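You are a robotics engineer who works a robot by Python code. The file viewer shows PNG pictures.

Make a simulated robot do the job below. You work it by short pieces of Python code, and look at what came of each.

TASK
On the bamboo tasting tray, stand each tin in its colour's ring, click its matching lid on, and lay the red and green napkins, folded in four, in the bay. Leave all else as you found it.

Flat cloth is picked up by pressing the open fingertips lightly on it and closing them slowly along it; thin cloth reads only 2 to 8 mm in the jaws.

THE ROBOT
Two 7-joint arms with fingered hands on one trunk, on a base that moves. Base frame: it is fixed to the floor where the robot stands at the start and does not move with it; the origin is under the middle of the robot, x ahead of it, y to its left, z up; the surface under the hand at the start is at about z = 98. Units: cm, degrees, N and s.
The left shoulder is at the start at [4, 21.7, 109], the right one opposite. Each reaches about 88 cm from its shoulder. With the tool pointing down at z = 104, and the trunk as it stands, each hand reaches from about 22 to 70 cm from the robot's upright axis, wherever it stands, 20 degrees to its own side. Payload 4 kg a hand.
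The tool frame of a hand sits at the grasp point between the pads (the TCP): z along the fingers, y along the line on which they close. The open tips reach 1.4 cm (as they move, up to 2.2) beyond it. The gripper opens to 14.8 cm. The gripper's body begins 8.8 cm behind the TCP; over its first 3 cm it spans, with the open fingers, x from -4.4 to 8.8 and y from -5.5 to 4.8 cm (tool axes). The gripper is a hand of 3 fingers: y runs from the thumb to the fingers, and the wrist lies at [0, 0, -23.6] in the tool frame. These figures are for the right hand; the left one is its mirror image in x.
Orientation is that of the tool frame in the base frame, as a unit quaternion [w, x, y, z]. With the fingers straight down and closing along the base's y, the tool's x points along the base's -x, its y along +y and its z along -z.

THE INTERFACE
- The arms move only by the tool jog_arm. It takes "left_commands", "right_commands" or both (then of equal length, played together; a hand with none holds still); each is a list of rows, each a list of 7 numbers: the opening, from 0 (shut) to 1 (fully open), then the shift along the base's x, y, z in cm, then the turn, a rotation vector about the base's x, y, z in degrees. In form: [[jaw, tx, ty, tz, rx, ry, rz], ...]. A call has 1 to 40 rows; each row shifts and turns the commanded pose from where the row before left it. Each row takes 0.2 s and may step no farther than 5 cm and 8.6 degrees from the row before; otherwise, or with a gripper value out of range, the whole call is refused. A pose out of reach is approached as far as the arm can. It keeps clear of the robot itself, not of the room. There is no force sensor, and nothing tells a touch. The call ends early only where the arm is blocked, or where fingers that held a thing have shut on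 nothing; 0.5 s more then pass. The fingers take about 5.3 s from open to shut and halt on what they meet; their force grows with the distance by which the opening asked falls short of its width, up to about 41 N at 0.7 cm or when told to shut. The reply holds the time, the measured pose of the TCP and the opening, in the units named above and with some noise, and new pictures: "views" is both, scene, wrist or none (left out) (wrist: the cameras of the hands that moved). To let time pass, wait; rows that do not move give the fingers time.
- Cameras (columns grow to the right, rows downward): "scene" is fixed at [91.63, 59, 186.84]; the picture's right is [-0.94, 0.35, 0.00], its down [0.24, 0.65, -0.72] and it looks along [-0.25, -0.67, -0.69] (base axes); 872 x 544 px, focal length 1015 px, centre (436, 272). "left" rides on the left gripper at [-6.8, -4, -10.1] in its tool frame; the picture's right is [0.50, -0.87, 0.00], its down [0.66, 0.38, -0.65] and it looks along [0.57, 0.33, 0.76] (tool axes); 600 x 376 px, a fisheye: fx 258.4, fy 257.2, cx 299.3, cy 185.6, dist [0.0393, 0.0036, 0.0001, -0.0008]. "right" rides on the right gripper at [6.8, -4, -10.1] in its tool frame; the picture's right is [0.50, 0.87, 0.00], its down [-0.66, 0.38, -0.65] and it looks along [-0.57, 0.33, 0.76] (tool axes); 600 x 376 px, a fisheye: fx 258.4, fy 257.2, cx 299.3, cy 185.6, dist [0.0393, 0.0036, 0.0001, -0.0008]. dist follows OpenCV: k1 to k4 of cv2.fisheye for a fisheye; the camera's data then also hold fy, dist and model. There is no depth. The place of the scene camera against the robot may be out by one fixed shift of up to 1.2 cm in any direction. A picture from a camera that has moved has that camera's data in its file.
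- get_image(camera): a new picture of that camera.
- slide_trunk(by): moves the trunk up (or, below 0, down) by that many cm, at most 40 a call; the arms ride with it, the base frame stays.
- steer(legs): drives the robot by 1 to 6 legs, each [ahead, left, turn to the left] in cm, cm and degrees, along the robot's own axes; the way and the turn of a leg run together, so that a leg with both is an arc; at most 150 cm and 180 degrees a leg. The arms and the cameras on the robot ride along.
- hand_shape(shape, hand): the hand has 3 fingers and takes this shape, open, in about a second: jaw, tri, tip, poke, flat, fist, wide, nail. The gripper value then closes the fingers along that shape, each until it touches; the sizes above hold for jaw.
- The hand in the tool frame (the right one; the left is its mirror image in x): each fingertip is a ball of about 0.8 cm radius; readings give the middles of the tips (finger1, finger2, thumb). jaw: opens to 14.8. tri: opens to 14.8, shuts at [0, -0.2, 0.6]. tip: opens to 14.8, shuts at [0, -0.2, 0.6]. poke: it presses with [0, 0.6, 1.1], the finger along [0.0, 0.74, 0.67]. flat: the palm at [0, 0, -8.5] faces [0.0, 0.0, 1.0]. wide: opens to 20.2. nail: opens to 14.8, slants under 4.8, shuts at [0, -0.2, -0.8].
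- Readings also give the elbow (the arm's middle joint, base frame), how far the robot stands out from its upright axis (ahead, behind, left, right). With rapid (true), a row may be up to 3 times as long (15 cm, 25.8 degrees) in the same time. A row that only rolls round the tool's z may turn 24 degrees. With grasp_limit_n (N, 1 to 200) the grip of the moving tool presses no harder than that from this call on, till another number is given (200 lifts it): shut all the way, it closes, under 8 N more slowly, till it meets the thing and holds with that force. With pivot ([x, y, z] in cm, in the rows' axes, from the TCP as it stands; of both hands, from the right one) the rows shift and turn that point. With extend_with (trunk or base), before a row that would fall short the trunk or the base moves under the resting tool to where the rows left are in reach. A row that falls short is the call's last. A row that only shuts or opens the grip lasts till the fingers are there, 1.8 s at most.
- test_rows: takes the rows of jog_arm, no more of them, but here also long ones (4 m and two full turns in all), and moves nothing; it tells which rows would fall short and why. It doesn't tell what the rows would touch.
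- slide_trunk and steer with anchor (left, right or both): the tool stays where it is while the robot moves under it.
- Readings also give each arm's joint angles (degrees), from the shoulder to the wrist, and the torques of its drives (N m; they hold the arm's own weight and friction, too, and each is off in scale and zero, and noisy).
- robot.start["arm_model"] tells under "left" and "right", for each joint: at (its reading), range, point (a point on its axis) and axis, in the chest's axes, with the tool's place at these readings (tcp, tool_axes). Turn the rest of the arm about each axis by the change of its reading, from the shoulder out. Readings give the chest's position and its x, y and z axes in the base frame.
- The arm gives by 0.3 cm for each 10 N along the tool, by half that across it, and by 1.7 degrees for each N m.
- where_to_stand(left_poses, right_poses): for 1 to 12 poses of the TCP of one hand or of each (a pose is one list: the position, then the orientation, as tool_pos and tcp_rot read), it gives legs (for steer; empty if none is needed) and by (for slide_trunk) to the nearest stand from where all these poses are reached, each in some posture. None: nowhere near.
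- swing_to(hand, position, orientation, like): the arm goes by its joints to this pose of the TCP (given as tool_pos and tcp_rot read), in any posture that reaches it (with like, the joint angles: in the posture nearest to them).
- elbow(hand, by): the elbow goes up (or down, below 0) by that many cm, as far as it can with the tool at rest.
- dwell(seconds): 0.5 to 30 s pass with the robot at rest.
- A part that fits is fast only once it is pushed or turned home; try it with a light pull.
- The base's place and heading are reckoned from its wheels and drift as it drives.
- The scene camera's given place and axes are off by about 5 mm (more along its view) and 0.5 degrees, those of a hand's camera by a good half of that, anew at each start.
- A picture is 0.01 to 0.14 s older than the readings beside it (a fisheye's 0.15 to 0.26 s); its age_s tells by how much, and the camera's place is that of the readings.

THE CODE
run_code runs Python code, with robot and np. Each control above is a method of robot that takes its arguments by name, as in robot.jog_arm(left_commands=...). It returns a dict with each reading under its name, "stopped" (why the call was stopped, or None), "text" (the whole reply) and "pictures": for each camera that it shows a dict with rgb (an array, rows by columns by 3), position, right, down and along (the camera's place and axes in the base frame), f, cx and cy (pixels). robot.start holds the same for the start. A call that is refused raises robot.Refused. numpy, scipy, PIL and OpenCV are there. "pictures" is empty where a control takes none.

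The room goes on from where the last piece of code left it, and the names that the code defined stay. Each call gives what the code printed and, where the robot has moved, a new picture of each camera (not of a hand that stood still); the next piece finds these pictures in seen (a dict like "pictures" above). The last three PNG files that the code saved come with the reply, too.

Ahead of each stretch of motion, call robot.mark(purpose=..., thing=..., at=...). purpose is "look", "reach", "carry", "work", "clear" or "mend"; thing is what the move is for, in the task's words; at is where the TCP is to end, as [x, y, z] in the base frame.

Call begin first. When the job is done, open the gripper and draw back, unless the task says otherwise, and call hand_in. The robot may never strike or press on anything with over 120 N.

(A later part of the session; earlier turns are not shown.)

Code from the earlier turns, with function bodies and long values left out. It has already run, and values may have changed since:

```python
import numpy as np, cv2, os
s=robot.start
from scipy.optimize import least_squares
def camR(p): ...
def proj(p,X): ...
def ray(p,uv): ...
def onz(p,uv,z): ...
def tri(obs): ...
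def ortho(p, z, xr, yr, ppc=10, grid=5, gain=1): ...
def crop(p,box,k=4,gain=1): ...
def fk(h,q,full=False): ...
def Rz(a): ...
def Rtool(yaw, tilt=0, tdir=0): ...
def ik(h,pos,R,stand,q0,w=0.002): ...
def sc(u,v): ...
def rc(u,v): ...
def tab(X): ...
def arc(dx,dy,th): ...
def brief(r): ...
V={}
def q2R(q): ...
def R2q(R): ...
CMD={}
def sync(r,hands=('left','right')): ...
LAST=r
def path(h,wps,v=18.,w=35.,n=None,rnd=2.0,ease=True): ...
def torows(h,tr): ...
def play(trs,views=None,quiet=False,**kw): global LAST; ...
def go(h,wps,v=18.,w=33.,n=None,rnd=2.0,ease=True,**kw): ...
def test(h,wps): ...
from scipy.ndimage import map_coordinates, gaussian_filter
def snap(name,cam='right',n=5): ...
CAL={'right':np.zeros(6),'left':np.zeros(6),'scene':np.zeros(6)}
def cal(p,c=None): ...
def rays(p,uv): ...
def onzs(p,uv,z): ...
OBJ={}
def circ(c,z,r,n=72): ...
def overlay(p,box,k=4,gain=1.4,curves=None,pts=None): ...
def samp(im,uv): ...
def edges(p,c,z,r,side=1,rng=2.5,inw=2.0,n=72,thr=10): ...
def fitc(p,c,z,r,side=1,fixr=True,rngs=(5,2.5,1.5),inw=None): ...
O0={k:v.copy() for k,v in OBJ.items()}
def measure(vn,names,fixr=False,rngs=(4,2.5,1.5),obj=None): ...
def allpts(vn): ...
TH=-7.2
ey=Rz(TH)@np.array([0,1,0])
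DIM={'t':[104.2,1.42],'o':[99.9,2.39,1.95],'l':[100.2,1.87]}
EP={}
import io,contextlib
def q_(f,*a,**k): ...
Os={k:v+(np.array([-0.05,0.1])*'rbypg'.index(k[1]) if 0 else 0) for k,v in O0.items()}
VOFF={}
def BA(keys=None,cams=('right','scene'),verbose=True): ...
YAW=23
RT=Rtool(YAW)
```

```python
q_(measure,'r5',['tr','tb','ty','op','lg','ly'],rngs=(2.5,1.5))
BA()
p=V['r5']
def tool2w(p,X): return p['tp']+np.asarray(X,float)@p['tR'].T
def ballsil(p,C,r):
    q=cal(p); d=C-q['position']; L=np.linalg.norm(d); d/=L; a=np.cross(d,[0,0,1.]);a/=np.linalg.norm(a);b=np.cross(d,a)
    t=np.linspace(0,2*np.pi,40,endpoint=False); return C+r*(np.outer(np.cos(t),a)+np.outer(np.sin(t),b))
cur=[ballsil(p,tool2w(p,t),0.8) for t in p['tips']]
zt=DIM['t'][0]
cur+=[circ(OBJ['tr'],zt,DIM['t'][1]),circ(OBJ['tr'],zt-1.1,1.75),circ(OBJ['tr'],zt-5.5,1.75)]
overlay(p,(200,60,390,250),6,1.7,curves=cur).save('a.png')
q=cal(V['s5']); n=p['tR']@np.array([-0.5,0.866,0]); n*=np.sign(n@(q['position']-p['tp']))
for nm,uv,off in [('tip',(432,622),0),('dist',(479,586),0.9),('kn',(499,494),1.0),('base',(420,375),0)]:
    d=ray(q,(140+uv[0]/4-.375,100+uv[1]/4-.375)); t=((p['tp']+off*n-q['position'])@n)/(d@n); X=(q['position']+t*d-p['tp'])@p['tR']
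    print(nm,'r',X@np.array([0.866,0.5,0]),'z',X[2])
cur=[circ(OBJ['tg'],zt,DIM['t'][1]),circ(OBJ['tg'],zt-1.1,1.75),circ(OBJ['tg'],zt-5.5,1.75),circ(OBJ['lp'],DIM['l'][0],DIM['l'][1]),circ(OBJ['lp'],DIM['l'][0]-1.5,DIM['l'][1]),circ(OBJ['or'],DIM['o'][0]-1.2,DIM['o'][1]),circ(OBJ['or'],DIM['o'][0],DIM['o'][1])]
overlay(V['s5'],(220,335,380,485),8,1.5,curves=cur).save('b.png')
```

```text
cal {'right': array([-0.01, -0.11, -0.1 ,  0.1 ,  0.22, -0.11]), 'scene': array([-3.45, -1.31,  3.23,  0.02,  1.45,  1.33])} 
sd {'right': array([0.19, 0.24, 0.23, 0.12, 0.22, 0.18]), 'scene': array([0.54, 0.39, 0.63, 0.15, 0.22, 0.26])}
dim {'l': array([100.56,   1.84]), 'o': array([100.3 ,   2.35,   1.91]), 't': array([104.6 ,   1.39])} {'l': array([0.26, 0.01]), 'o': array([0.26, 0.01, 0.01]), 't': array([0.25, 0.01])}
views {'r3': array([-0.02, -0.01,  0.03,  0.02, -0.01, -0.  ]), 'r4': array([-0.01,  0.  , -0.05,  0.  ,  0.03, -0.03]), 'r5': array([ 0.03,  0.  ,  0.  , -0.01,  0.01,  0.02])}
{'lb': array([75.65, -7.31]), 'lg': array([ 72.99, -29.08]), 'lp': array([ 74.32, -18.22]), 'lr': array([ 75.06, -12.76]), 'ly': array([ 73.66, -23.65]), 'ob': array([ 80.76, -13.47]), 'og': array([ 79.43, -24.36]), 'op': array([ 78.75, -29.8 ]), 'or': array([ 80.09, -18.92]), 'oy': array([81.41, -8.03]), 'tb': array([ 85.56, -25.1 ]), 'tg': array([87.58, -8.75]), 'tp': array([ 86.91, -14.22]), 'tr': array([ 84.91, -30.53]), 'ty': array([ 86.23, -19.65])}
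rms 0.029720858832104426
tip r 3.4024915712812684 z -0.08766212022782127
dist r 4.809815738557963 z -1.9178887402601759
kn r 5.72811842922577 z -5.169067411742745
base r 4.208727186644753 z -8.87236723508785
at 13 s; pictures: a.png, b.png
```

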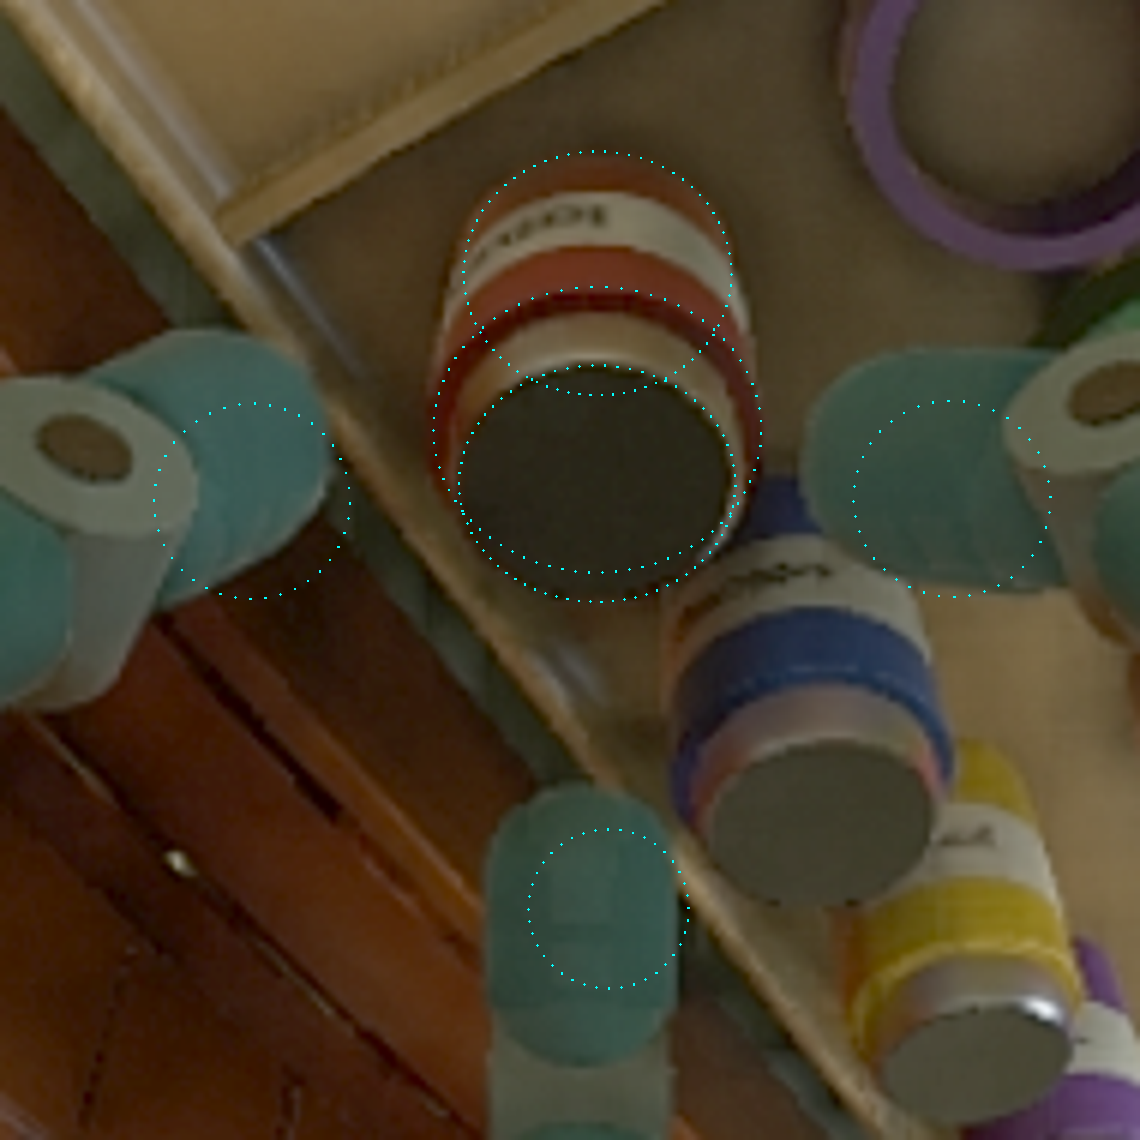

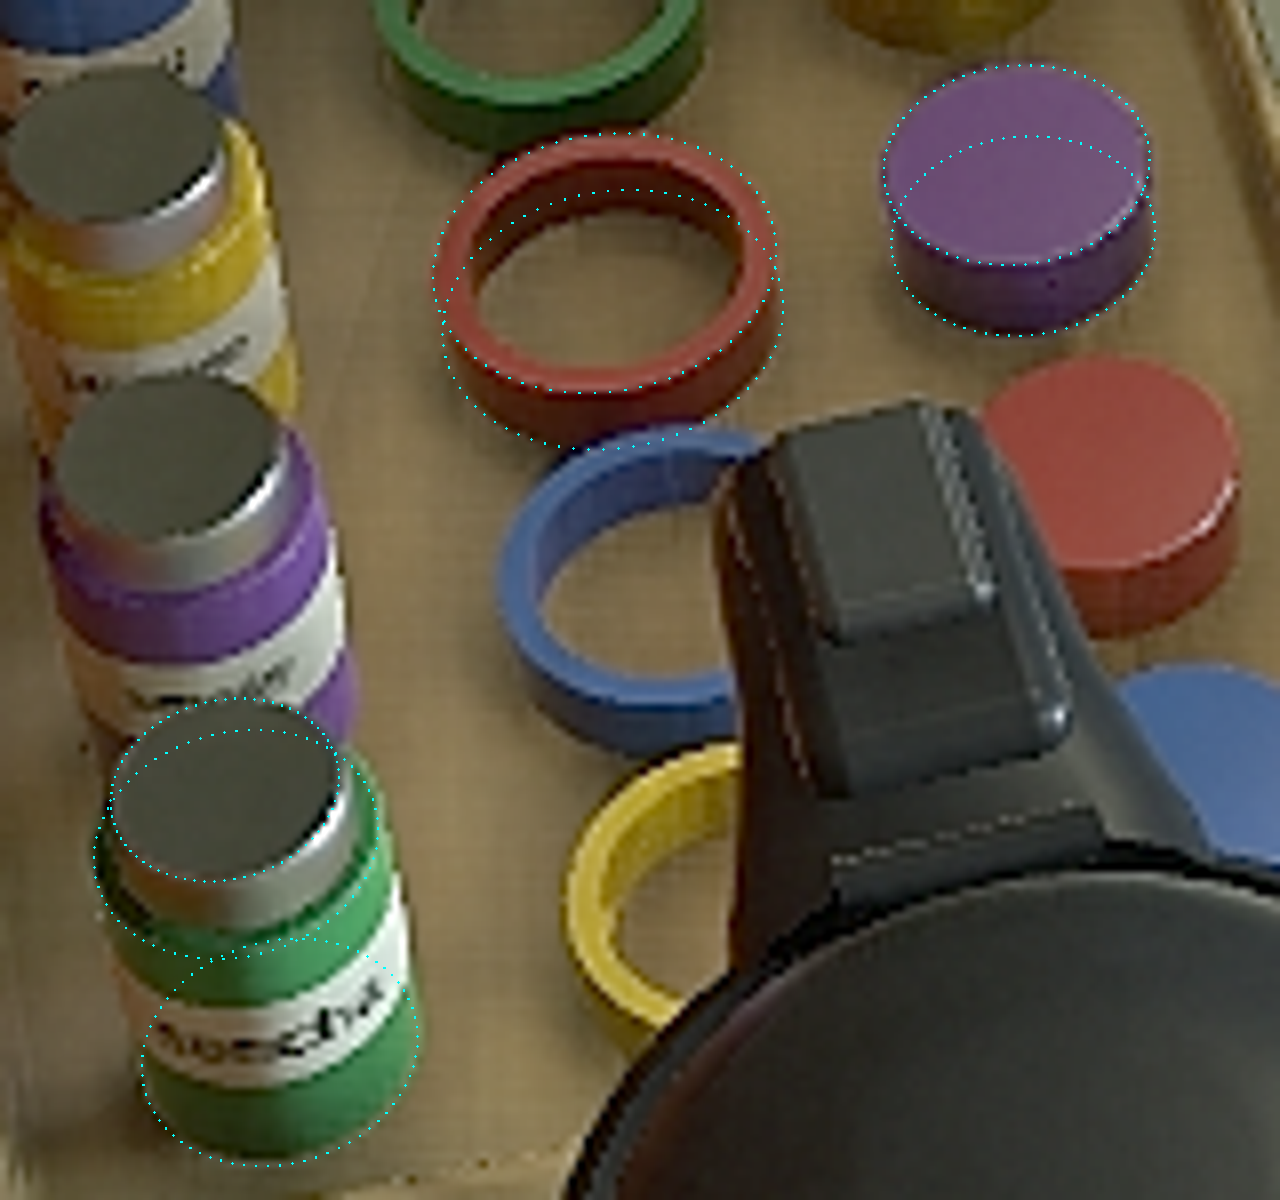

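```python
PRI={'right':(np.array([0.25,0.2,0,0,0,0]),np.array([.02,.03,.25,.25,.25,.25])),'left':(np.zeros(6),np.array([.2,.2,.2,.25,.25,.25])),'scene':(np.zeros(6),np.array([5,5,5,3,3,3.]))}
def BA(keys=None,cams=('right','scene'),verbose=True):
    keys=keys or [k for k in EP if len(EP[k])>15]
    names=sorted({k[1] for k in keys}); views=sorted({k[0] for k in keys if V[k[0]]['cam']!='scene'})
    cl=sorted({n[0] for n in names})
    x0=np.r_[np.concatenate([CAL[c] for c in cams]),np.concatenate([OBJ[n] for n in names]),np.concatenate([DIM[c] for c in cl]),np.zeros(6*len(views))]
    def un(x):
        i=0;C={};O={};D={};W={}
        for c in cams: C[c]=x[i:i+6];i+=6
        for n in names: O[n]=x[i:i+2];i+=2
        for c in cl: D[c]=x[i:i+len(DIM[c])];i+=len(DIM[c])
        for v in views: W[v]=x[i:i+6];i+=6
        return C,O,D,W
    def f(x,det=False):
        C,O,D,W=un(x);res=[];Q={}
        for k in keys:
            p=V[k[0]]
            if k[0] not in Q: Q[k[0]]=cal(p,C.get(p['cam'],CAL[p['cam']])+W.get(k[0],0))
            X=onzs(Q[k[0]],EP[k],D[k[1][0]][0])[:,:2]
            e=(np.linalg.norm(X-O[k[1]],axis=1)-D[k[1][0]][1+k[2]])/(0.1 if p['cam']!='scene' else 0.15)
            res.append(np.sign(e)*np.sqrt(2*(np.sqrt(1+e*e)-1)))
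        if det: return res
        for c in cams: res.append((C[c]-PRI[c][0])/PRI[c][1])
        for v in views: res.append(W[v]/np.array([.04,.04,.04,.08,.08,.08]))
        return np.concatenate(res)
    r=least_squares(f,x0)
    C,O,D,W=un(r.x); sd=un(np.sqrt(np.diag(np.linalg.pinv(r.jac.T@r.jac))))
    CAL.update(C);OBJ.update(O);DIM.update({k:list(v) for k,v in D.items()});VOFF.update(W)
    if verbose:
        print('cal',C,'\nsd',sd[0]);print('dim',D,sd[2]);print('views',W)
        print({n:O[n] for n in names}); print('rms',np.sqrt(np.mean(np.concatenate(f(r.x,True))**2))*0.1)
BA()
p=V['r5']
overlay(p,(200,90,390,250),6,1.7,curves=[ballsil(p,tool2w(p,t),0.93) for t in p['tips']]).save('a.png')
p=V['r2']; p['tips']=s['right_fingertips']
overlay(p,(100,50,500,300),3,1.7,curves=[ballsil(p,tool2w(p,t),0.93) for t in p['tips']]).save('b.png')
p=V['s5']
overlay(p,(170,190,290,300),8,1.7,curves=[ballsil(p,tool2w(V['r5'],t),0.93) for t in V['r5']['tips']]).save('c.png')
```

```text
cal {'right': array([ 0.25,  0.2 , -0.18,  0.07,  0.28, -0.23]), 'scene': array([-2.97, -1.37,  2.81,  0.01,  1.32,  1.27])} 
sd {'right': array([0.02, 0.03, 0.24, 0.11, 0.17, 0.15]), 'scene': array([0.41, 0.39, 0.45, 0.15, 0.2 , 0.22])}
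dim {'l': array([100.79,   1.85]), 'o': array([100.54,   2.36,   1.92]), 't': array([104.85,   1.4 ])} {'l': array([0.24, 0.01]), 'o': array([0.24, 0.01, 0.01]), 't': array([0.22, 0.01])}
views {'r3': array([-0.03, -0.  ,  0.04,  0.  , -0.02, -0.02]), 'r4': array([-0.01,  0.  , -0.04,  0.  ,  0.03, -0.03]), 'r5': array([ 0.03, -0.01, -0.  ,  0.  ,  0.01,  0.02])}
{'lb': array([75.49, -7.  ]), 'lg': array([ 72.88, -28.8 ]), 'lp': array([ 74.18, -17.92]), 'lr': array([ 74.9 , -12.46]), 'ly': array([ 73.53, -23.36]), 'ob': array([ 80.61, -13.15]), 'og': array([ 79.31, -24.05]), 'op': array([ 78.64, -29.5 ]), 'or': array([ 79.95, -18.61]), 'oy': array([81.25, -7.71]), 'tb': array([ 85.44, -24.78]), 'tg': array([87.43, -8.41]), 'tp': array([ 86.77, -13.88]), 'tr': array([ 84.8 , -30.22]), 'ty': array([ 86.1 , -19.33])}
rms 0.02850963210802312
at 13 s; pictures: a.png, b.png, c.png
```

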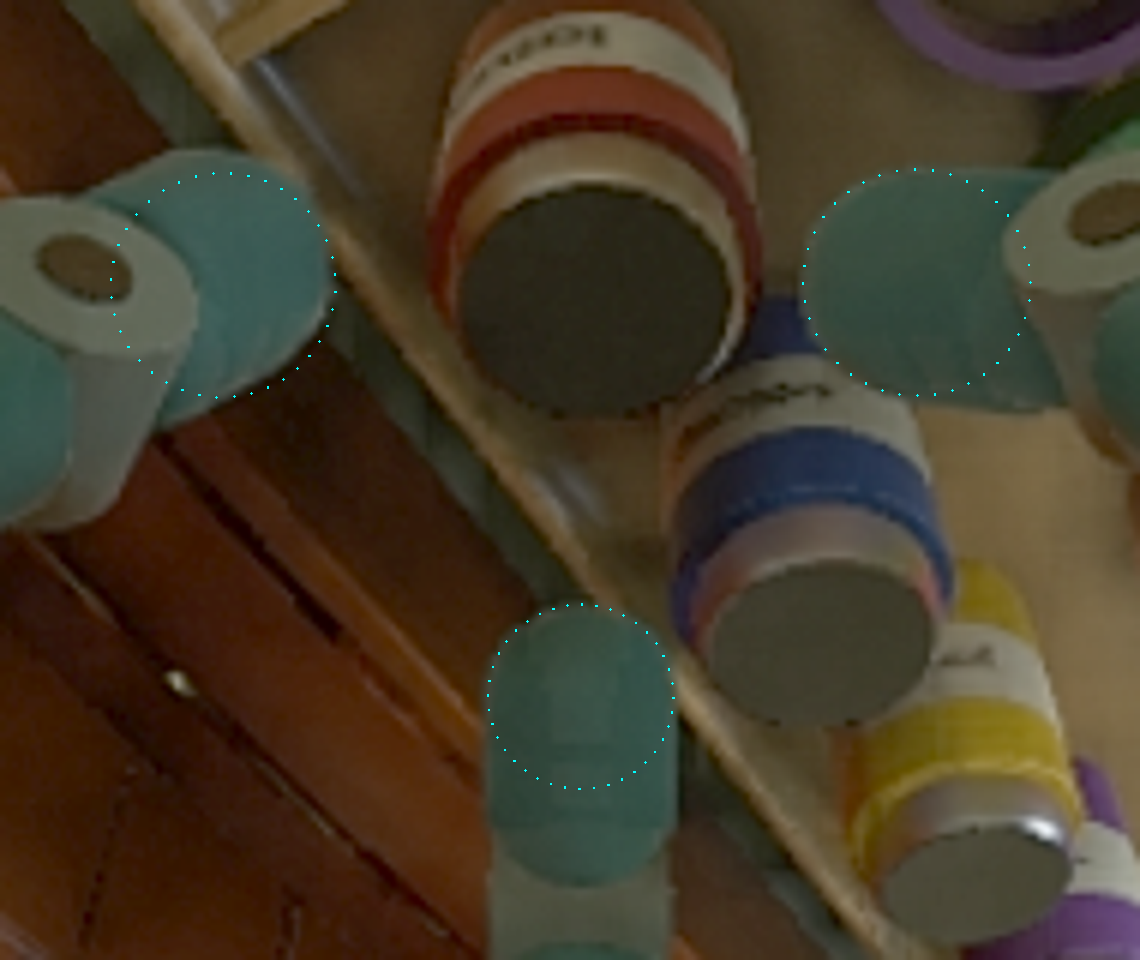

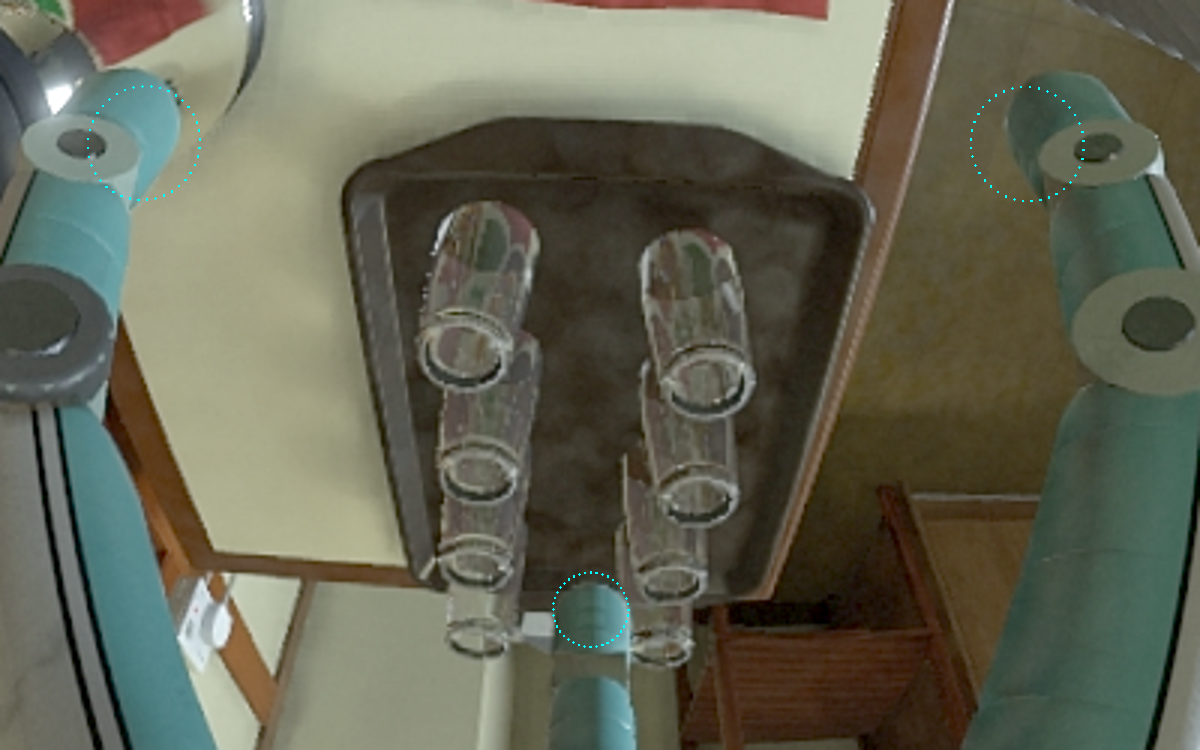

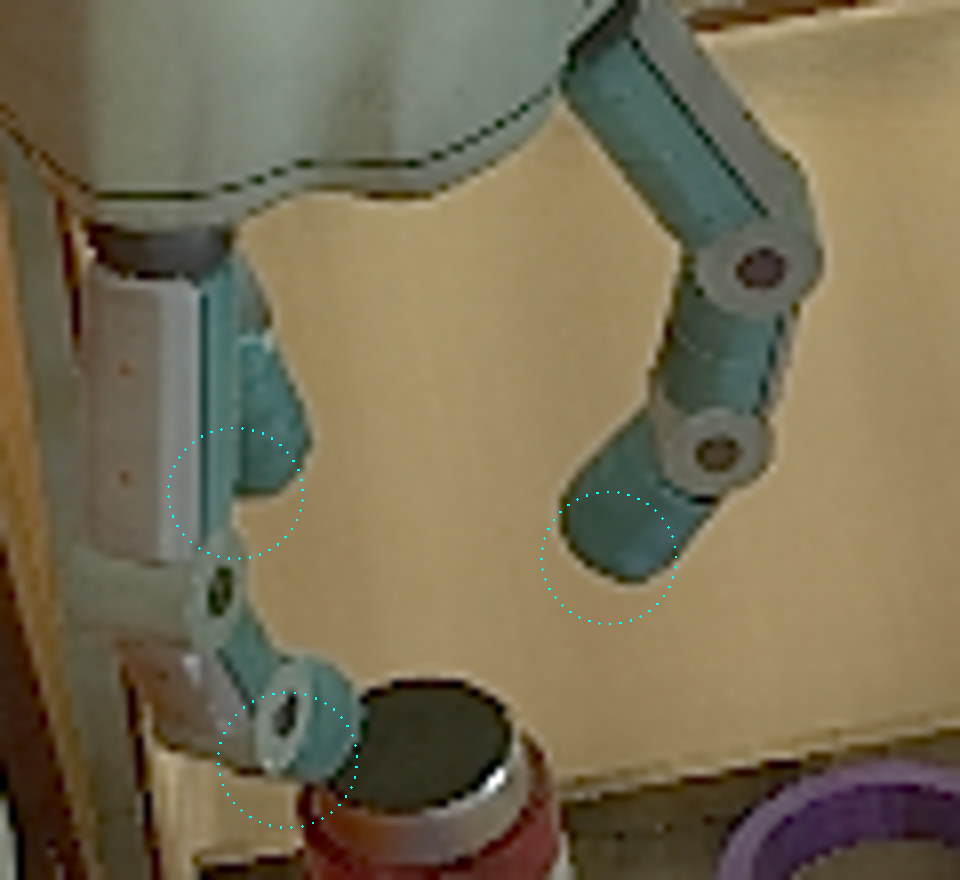

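```python
RP=Rtool(12)
go('right',[((84.82,-30.27,102.6),RP,0.35)],v=7,w=14)
snap('r6')
print(fitc(V['r6'],OBJ['tr'],DIM['t'][0],DIM['t'][1],fixr=False)[:2])
overlay(V['r6'],(180,40,420,260),5,1.7).save('a.png')
def jaw(h,j,n=1,**kw):
    p,R,_=CMD[h]; return play({h:[(p,R,j)]*n},**kw)
r=jaw('right',0.0,1,grasp_limit_n=15); print(r['right_fingertips'])
snap('r7');snap('s7','scene')
print(fitc(V['r7'],OBJ['tr'],DIM['t'][0],DIM['t'][1],fixr=False)[:2])
overlay(V['r7'],(180,40,420,260),5,1.7).save('b.png')
crop(V['s7'],(150,200,330,380),6,1.4).save('c.png')
```

```text
t 14.9 right pos [84.77, -30.32, 102.55] err [-0.05 -0.05 -0.05] rot [-0.11 -0.01 -0.07] w 5.04 q [  56  103  -61   62 -117  109   61] tq [2.54, 12.69, 5.27, -1.48, 0.21, -0.04, -0.07]
(array([ 84.64, -30.14]), np.float64(1.3770985247112022))
t 16.4 right pos [84.79, -30.3, 102.5] err [-0.03 -0.03 -0.1 ] rot [-0.13  0.1  -0.07] w 3.08 q [  56  103  -61   62 -117  109   61] tq [2.55, 13.75, 5.51, -1.07, 0.14, 0.06, -0.06]
[[2.05, 1.13, 0.47], [-2.05, 1.31, 0.58], [-0.02, -2.15, 0.51]]
(array([ 84.5 , -30.27]), np.float64(1.4078726092273781))
at 16 s; pictures: scene, right, a.png, b.png, c.png
```

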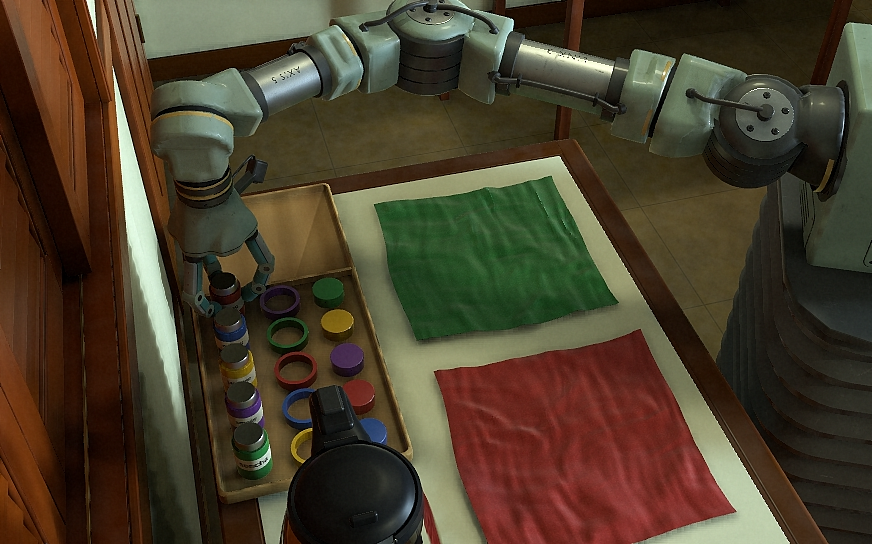

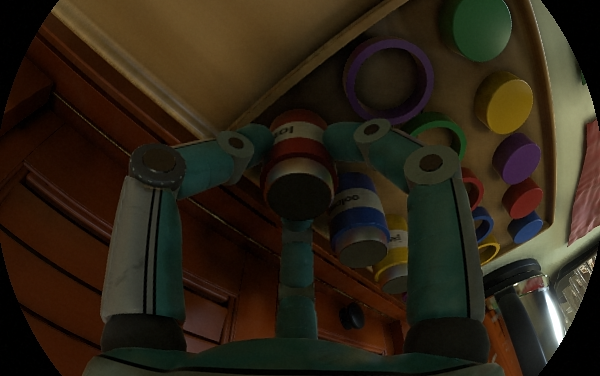

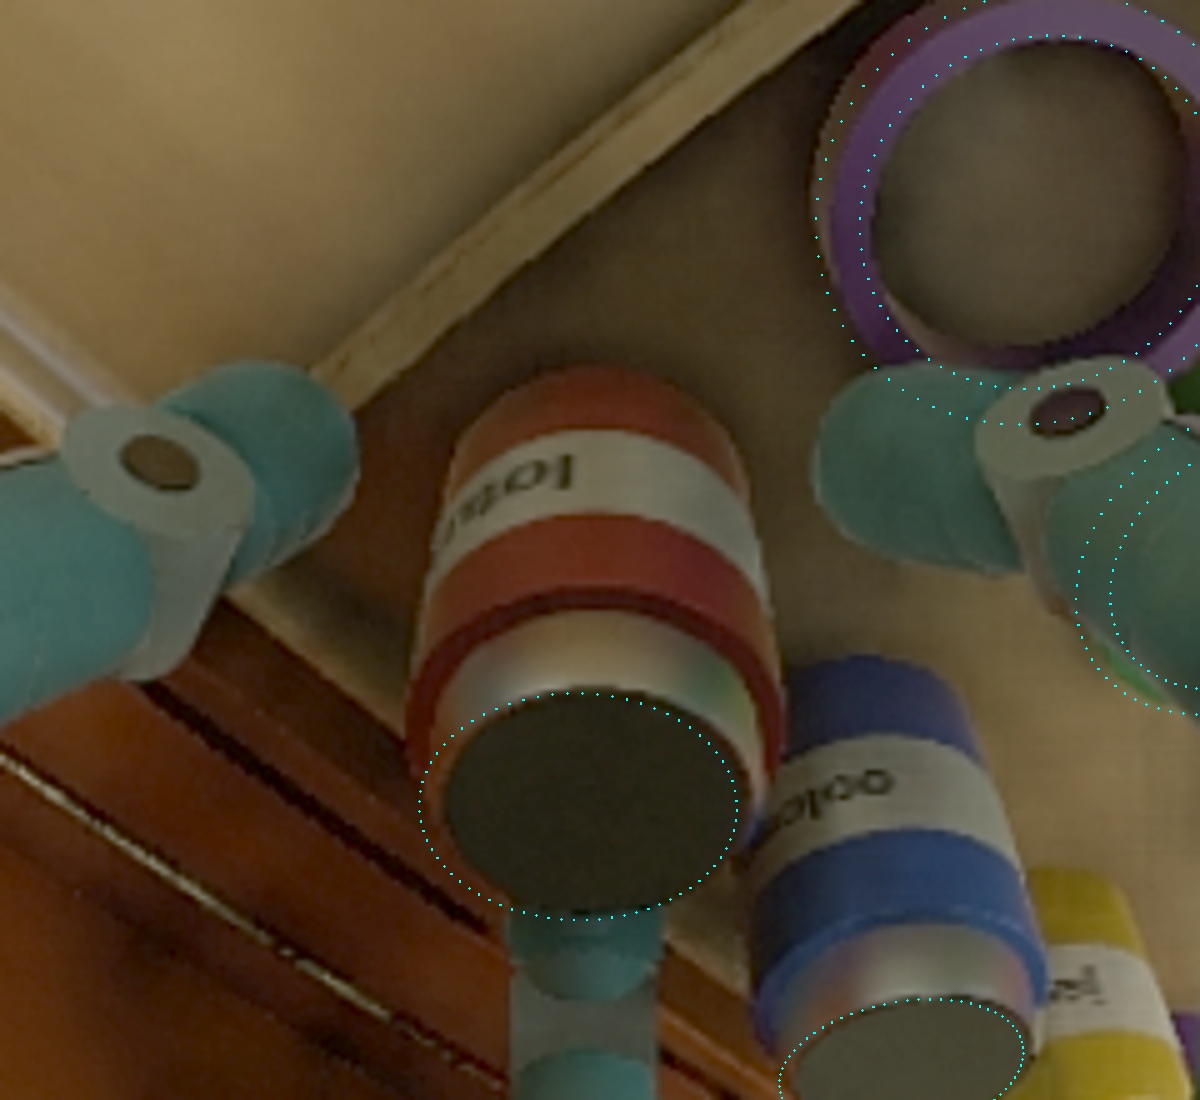

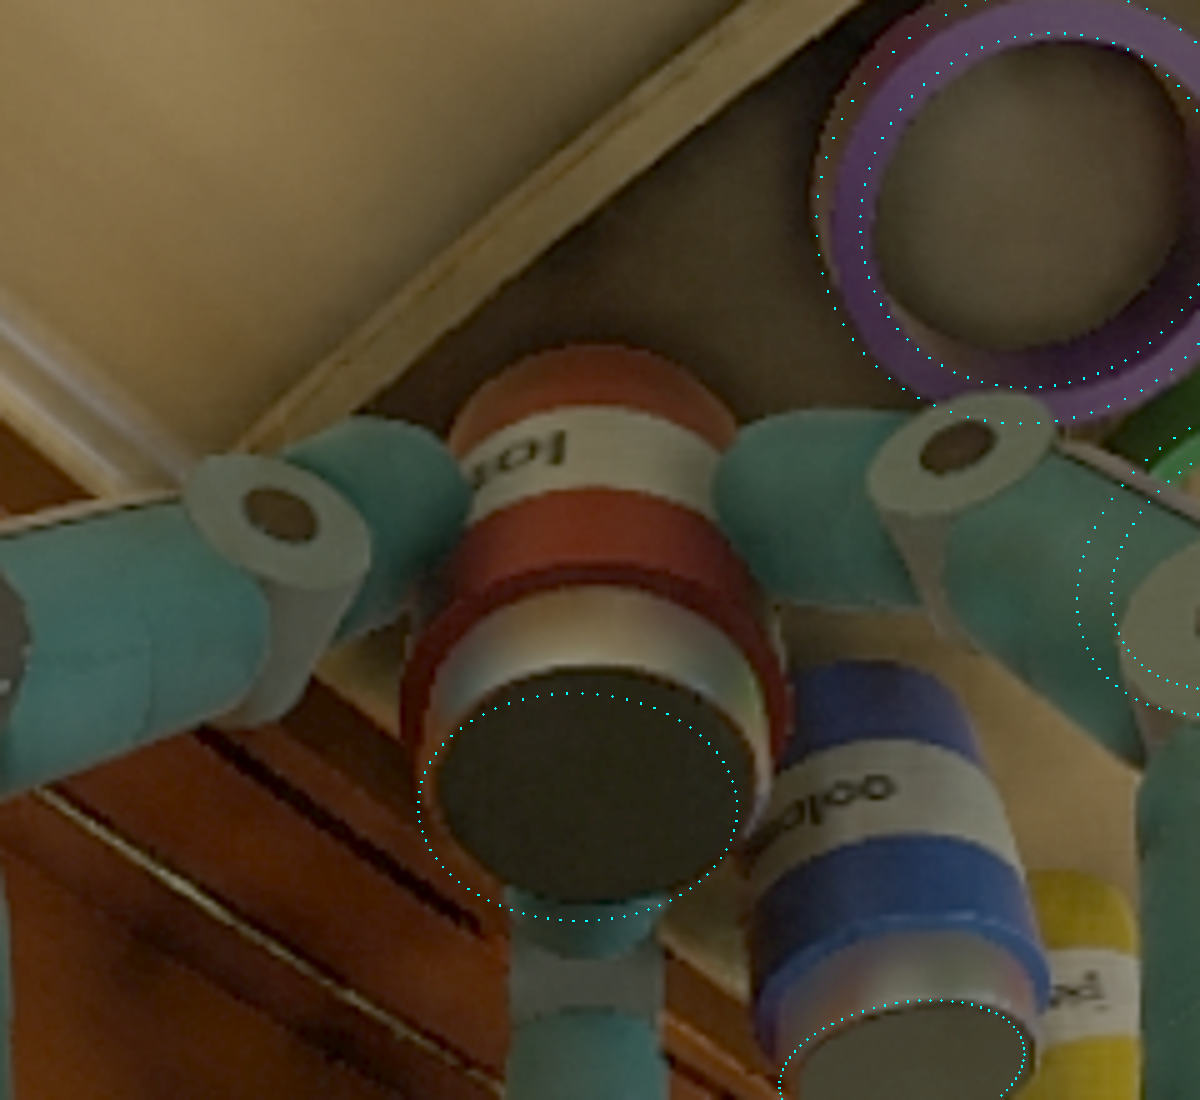

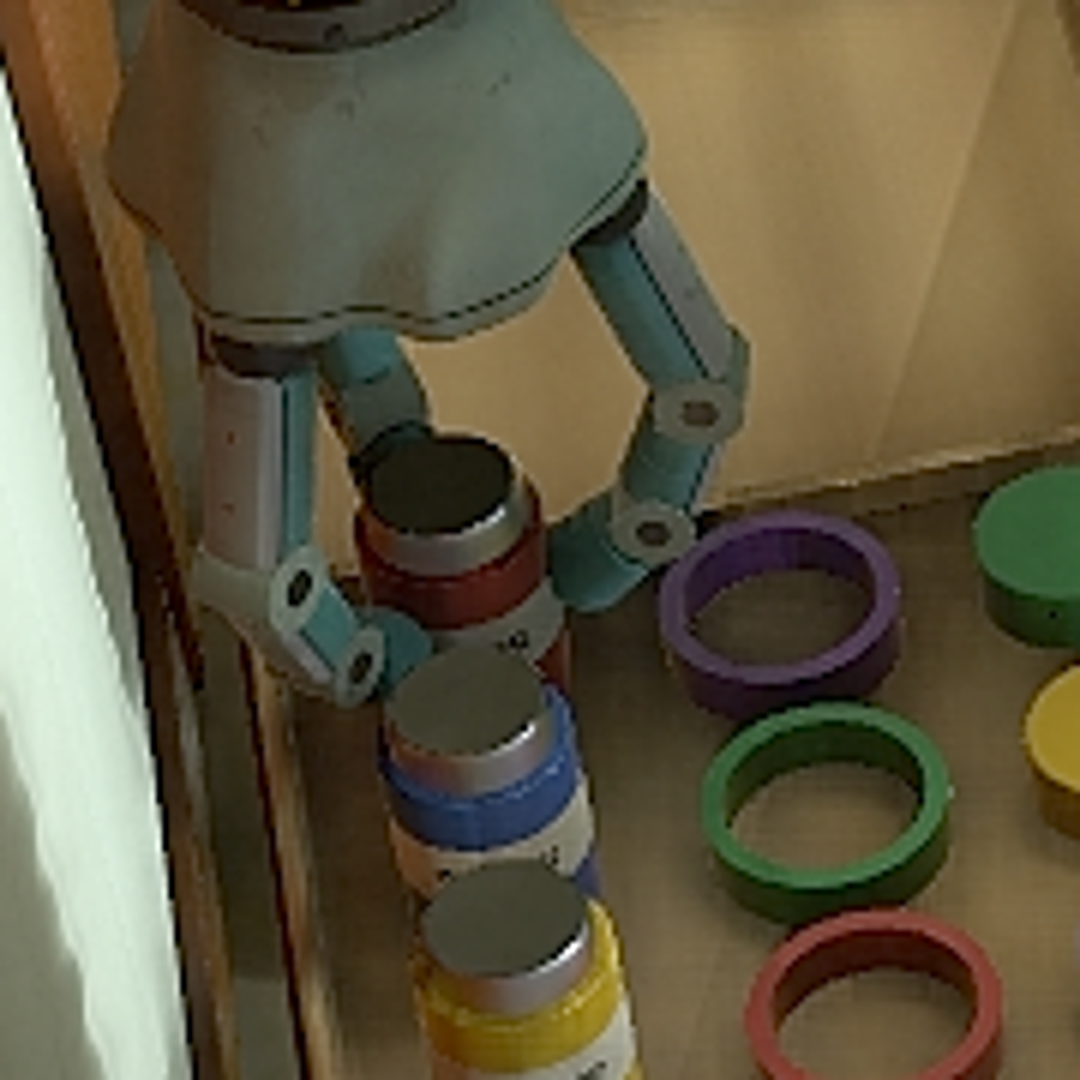

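```python
Ot=dict(OBJ); 
for k in Ot: Ot[k]=OBJ[k]+np.array([-0.15,0.08])
measure('r6',['tr','tb','op','lg','ly','lp'],rngs=(3,1.5),obj=Ot)
PRI['right']=(np.array([0.2,0.2,0,0,0,0]),np.array([.08,.2,.25,.25,.25,.25]))
BA()
def circum(t):
    t=np.array(t)[:,:2]; A=2*(t[1:]-t[0]); b=(t[1:]**2).sum(1)-(t[0]**2).sum(); return np.linalg.solve(A,b)
p=V['r7']; f=fitc(p,[84.5,-30.27],DIM['t'][0],DIM['t'][1],fixr=True,rngs=(3,1.5))
print('held top',f[0],'axis',tool2w(p,np.r_[circum(p['tips']),0.55]),p['tp'])
```

```text
r6 tr 0 [ 84.65 -30.14] r 1.377 n 66 sd 0.026
r6 tb 0 [ 85.3  -24.74] r 1.396 n 67 sd 0.025
r6 op 0 [ 78.57 -29.4 ] r 2.337 n 45 sd 0.013
r6 op 1 [ 78.57 -29.4 ] r 1.917 n 53 sd 0.023
r6 lg 0 [ 72.83 -28.7 ] r 1.832 n 36 sd 0.019
r6 ly 0 [ 73.47 -23.27] r 1.840 n 72 sd 0.016
r6 lp 0 [ 74.15 -17.82] r 1.828 n 70 sd 0.043
cal {'right': array([ 0.16,  0.31,  0.15,  0.14,  0.32, -0.25]), 'scene': array([-3.13, -0.91,  2.49,  0.07,  1.36,  1.17])} 
sd {'right': array([0.07, 0.18, 0.21, 0.1 , 0.16, 0.14]), 'scene': array([0.4 , 0.34, 0.46, 0.14, 0.19, 0.21])}
dim {'l': array([100.55,   1.85]), 'o': array([100.28,   2.36,   1.92]), 't': array([104.6,   1.4])} {'l': array([0.25, 0.01]), 'o': array([0.24, 0.01, 0.01]), 't': array([0.24, 0.01])}
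views {'r3': array([-0.02,  0.  ,  0.05, -0.02, -0.01, -0.01]), 'r4': array([ 0.01,  0.  , -0.03, -0.01,  0.05, -0.01]), 'r5': array([ 0.06, -0.02,  0.02,  0.  ,  0.03,  0.03]), 'r6': array([-0.05,  0.01, -0.03,  0.05, -0.03, -0.05])}
{'lb': array([75.66, -6.73]), 'lg': array([ 73.06, -28.59]), 'lp': array([ 74.37, -17.68]), 'lr': array([ 75.08, -12.2 ]), 'ly': array([ 73.71, -23.13]), 'ob': array([ 80.8 , -12.89]), 'og': array([ 79.51, -23.82]), 'op': array([ 78.84, -29.29]), 'or': array([ 80.15, -18.36]), 'oy': array([81.44, -7.43]), 'tb': array([ 85.66, -24.54]), 'tg': array([87.64, -8.13]), 'tp': array([ 86.99, -13.62]), 'tr': array([ 85.02, -30.  ]), 'ty': array([ 86.32, -19.07])}
rms 0.028337667910617592
held top [ 84.81 -30.1 ] axis [ 84.8  -30.14 101.95] [ 84.79 -30.3  102.5 ]
at 16 s; pictures: none, as the robot has not moved
```

```python
def held(p,z,r,guess=None):
    c=(p['tp']+p['tR']@np.array([0,0.18,0]))[:2] if guess is None else guess
    f=fitc(p,c,z,r,fixr=True,rngs=(3,1.5)); return f[0]
OFF=np.array([0.02,0.18,0])
def tcp_for(c,z,R,off=None): return np.r_[c[:2],z]-R@(OFF if off is None else off)
tgt=tcp_for(OBJ['or'],104.3,RP)
robot.mark(purpose='carry',thing='red tin',at=[tgt[0],tgt[1],102.6])
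p0=CMD['right'][0]
go('right',[((p0[0],p0[1],109),),((tgt[0],tgt[1],109),),(tgt,)],v=14,rnd=2.5)
p=snap('r8');snap('s8','scene')
ZG=102.52
def tincurves(c,ztop): return [circ(c,ztop,DIM['t'][1]),circ(c,ztop-1.1,1.72),circ(c,ztop-5.4,1.72)]
zt=DIM['t'][0]+p['tp'][2]-ZG; c=held(p,zt,DIM['t'][1]); print('held',c,'ring',OBJ['or'])
measure('r8',['or','ob','og','lp','ly','lr','tp'],rngs=(2.5,1.5))
overlay(p,(220,60,400,240),6,1.8,curves=tincurves(c,zt)+[circ(OBJ['or'],DIM['o'][0],r) for r in DIM['o'][1:]]).save('a.png')
overlay(V['s8'],(230,270,370,410),7,1.5,curves=tincurves(c,zt)+[circ(OBJ['or'],DIM['o'][0],r) for r in DIM['o'][1:]]).save('b.png')
```

```text
t 19.1 right pos [80.11, -18.53, 104.23] err [-0.09 -0.   -0.07] rot [-0.13  0.1  -0.07] w 3.08 q [  56  101  -53   86 -122  114   83] tq [4.18, 12.88, 6.19, -0.89, 0.23, -0.03, -0.05]
held [ 80.2  -18.27] ring [ 80.15 -18.36]
r8 or 0 [ 80.06 -18.32] r 2.329 n 19 sd 0.032
r8 or 1 [ 80.06 -18.33] r 1.885 n 36 sd 0.032
r8 ob 0 none
r8 ob 1 [ 80.76 -12.9 ] r 1.866 n 14 sd 0.038
r8 og 0 [ 79.45 -23.74] r 2.343 n 63 sd 0.016
r8 og 1 [ 79.46 -23.75] r 1.929 n 70 sd 0.017
r8 lp 0 [ 74.36 -17.61] r 1.825 n 71 sd 0.027
r8 ly 0 [ 73.69 -23.09] r 1.880 n 31 sd 0.015
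r8 lr 0 none
r8 tp 0 [ 86.78 -13.33] r 1.587 n 19 sd 0.029
at 19 s; pictures: scene, right, a.png, b.png
```

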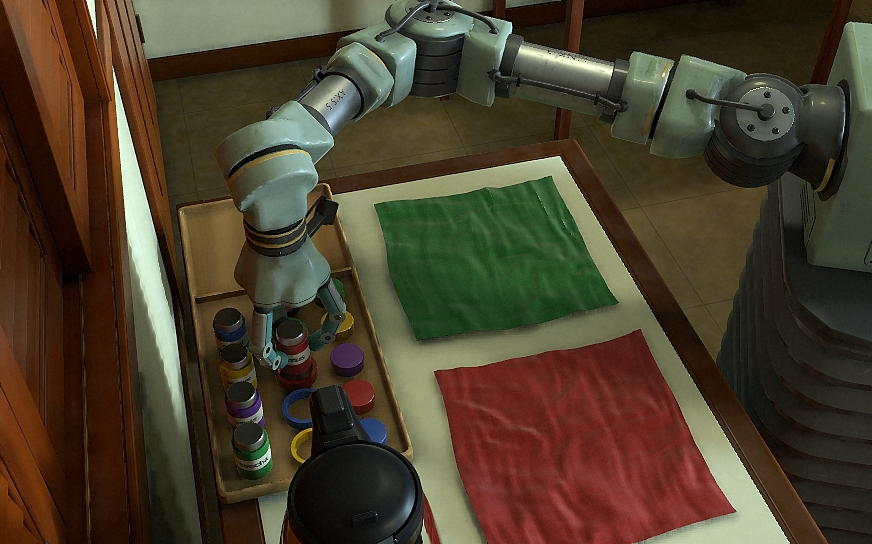

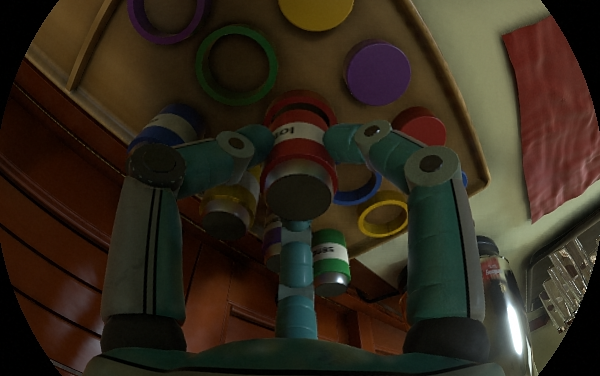

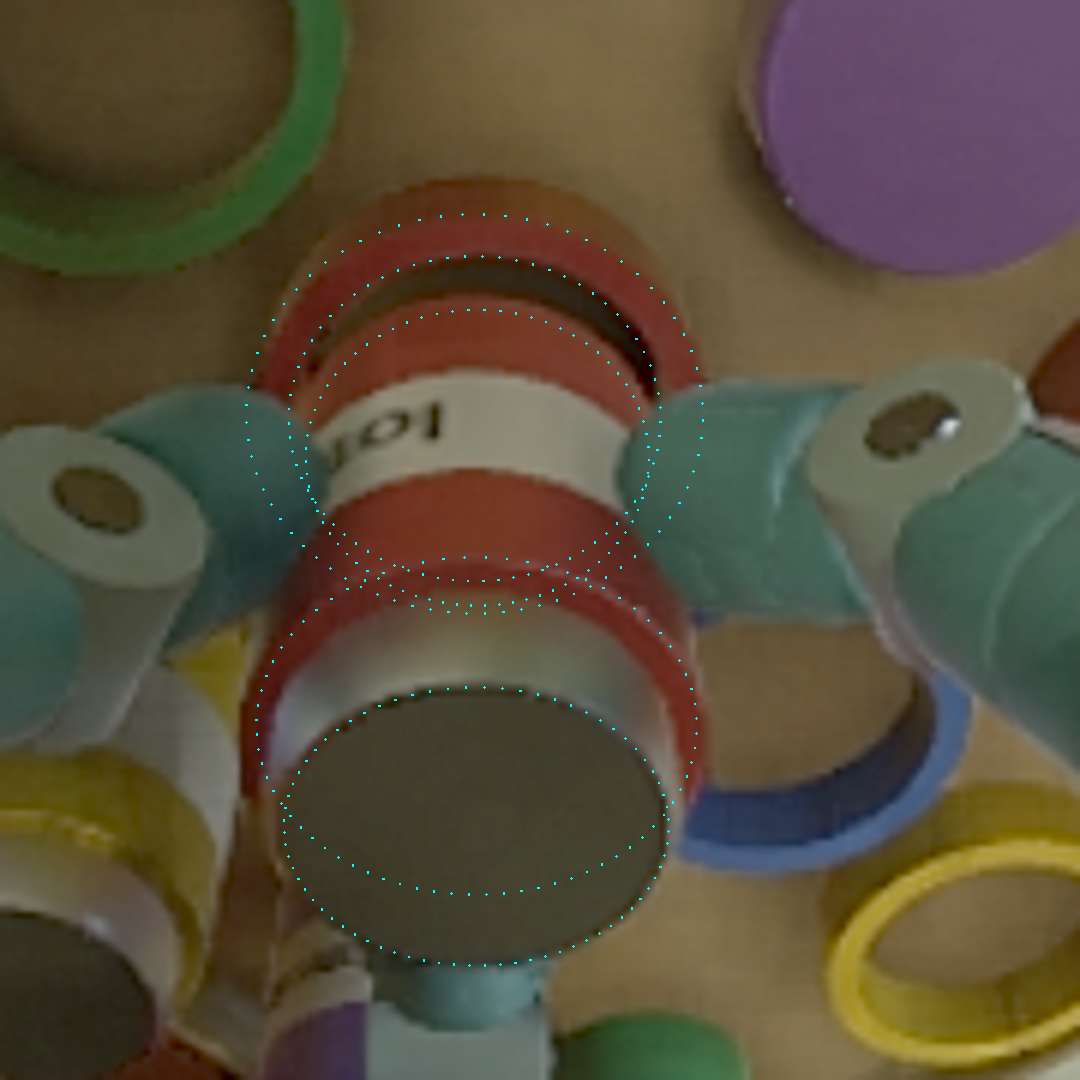

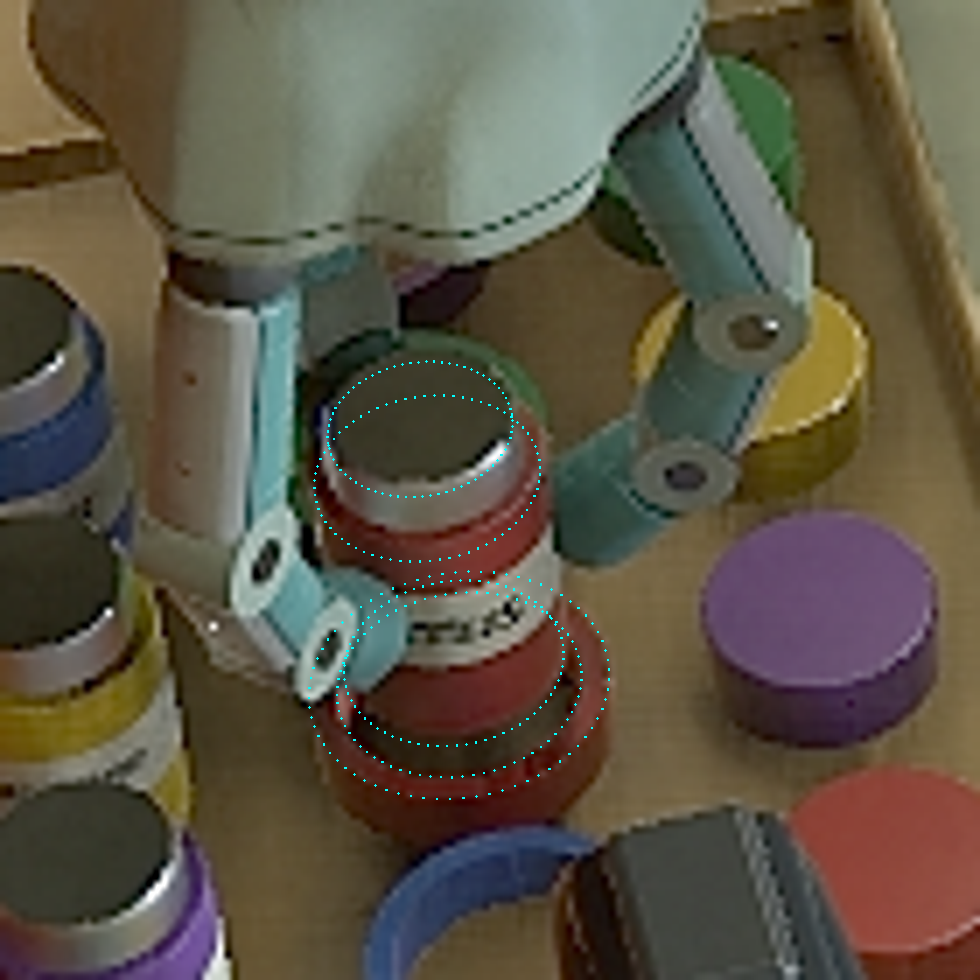

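```python
for k in [k for k in EP if k[0]=='r8' and k[1] in('tp','ob','lr')]: del EP[k]
def tincurves(c,ztop,r=1.78,h=5.4,hn=1.1): return [circ(c,ztop,DIM['t'][1]),circ(c,ztop-hn,r),circ(c,ztop-h,r)]
p=V['r6']; c=fitc(p,OBJ['tr'],DIM['t'][0],DIM['t'][1],rngs=(3,1.5))[0]; c2=fitc(p,OBJ['tb'],DIM['t'][0],DIM['t'][1],rngs=(3,1.5))[0]
overlay(p,(245,100,405,275),7,1.8,curves=tincurves(c,DIM['t'][0])+tincurves(c2,DIM['t'][0])).save('a.png')
p=V['r8']; c=held(p,zt,DIM['t'][1])
overlay(p,(245,80,365,230),7,1.8,curves=tincurves(c,zt)).save('b.png')
```

```text
at 19 s; pictures: a.png, b.png
```

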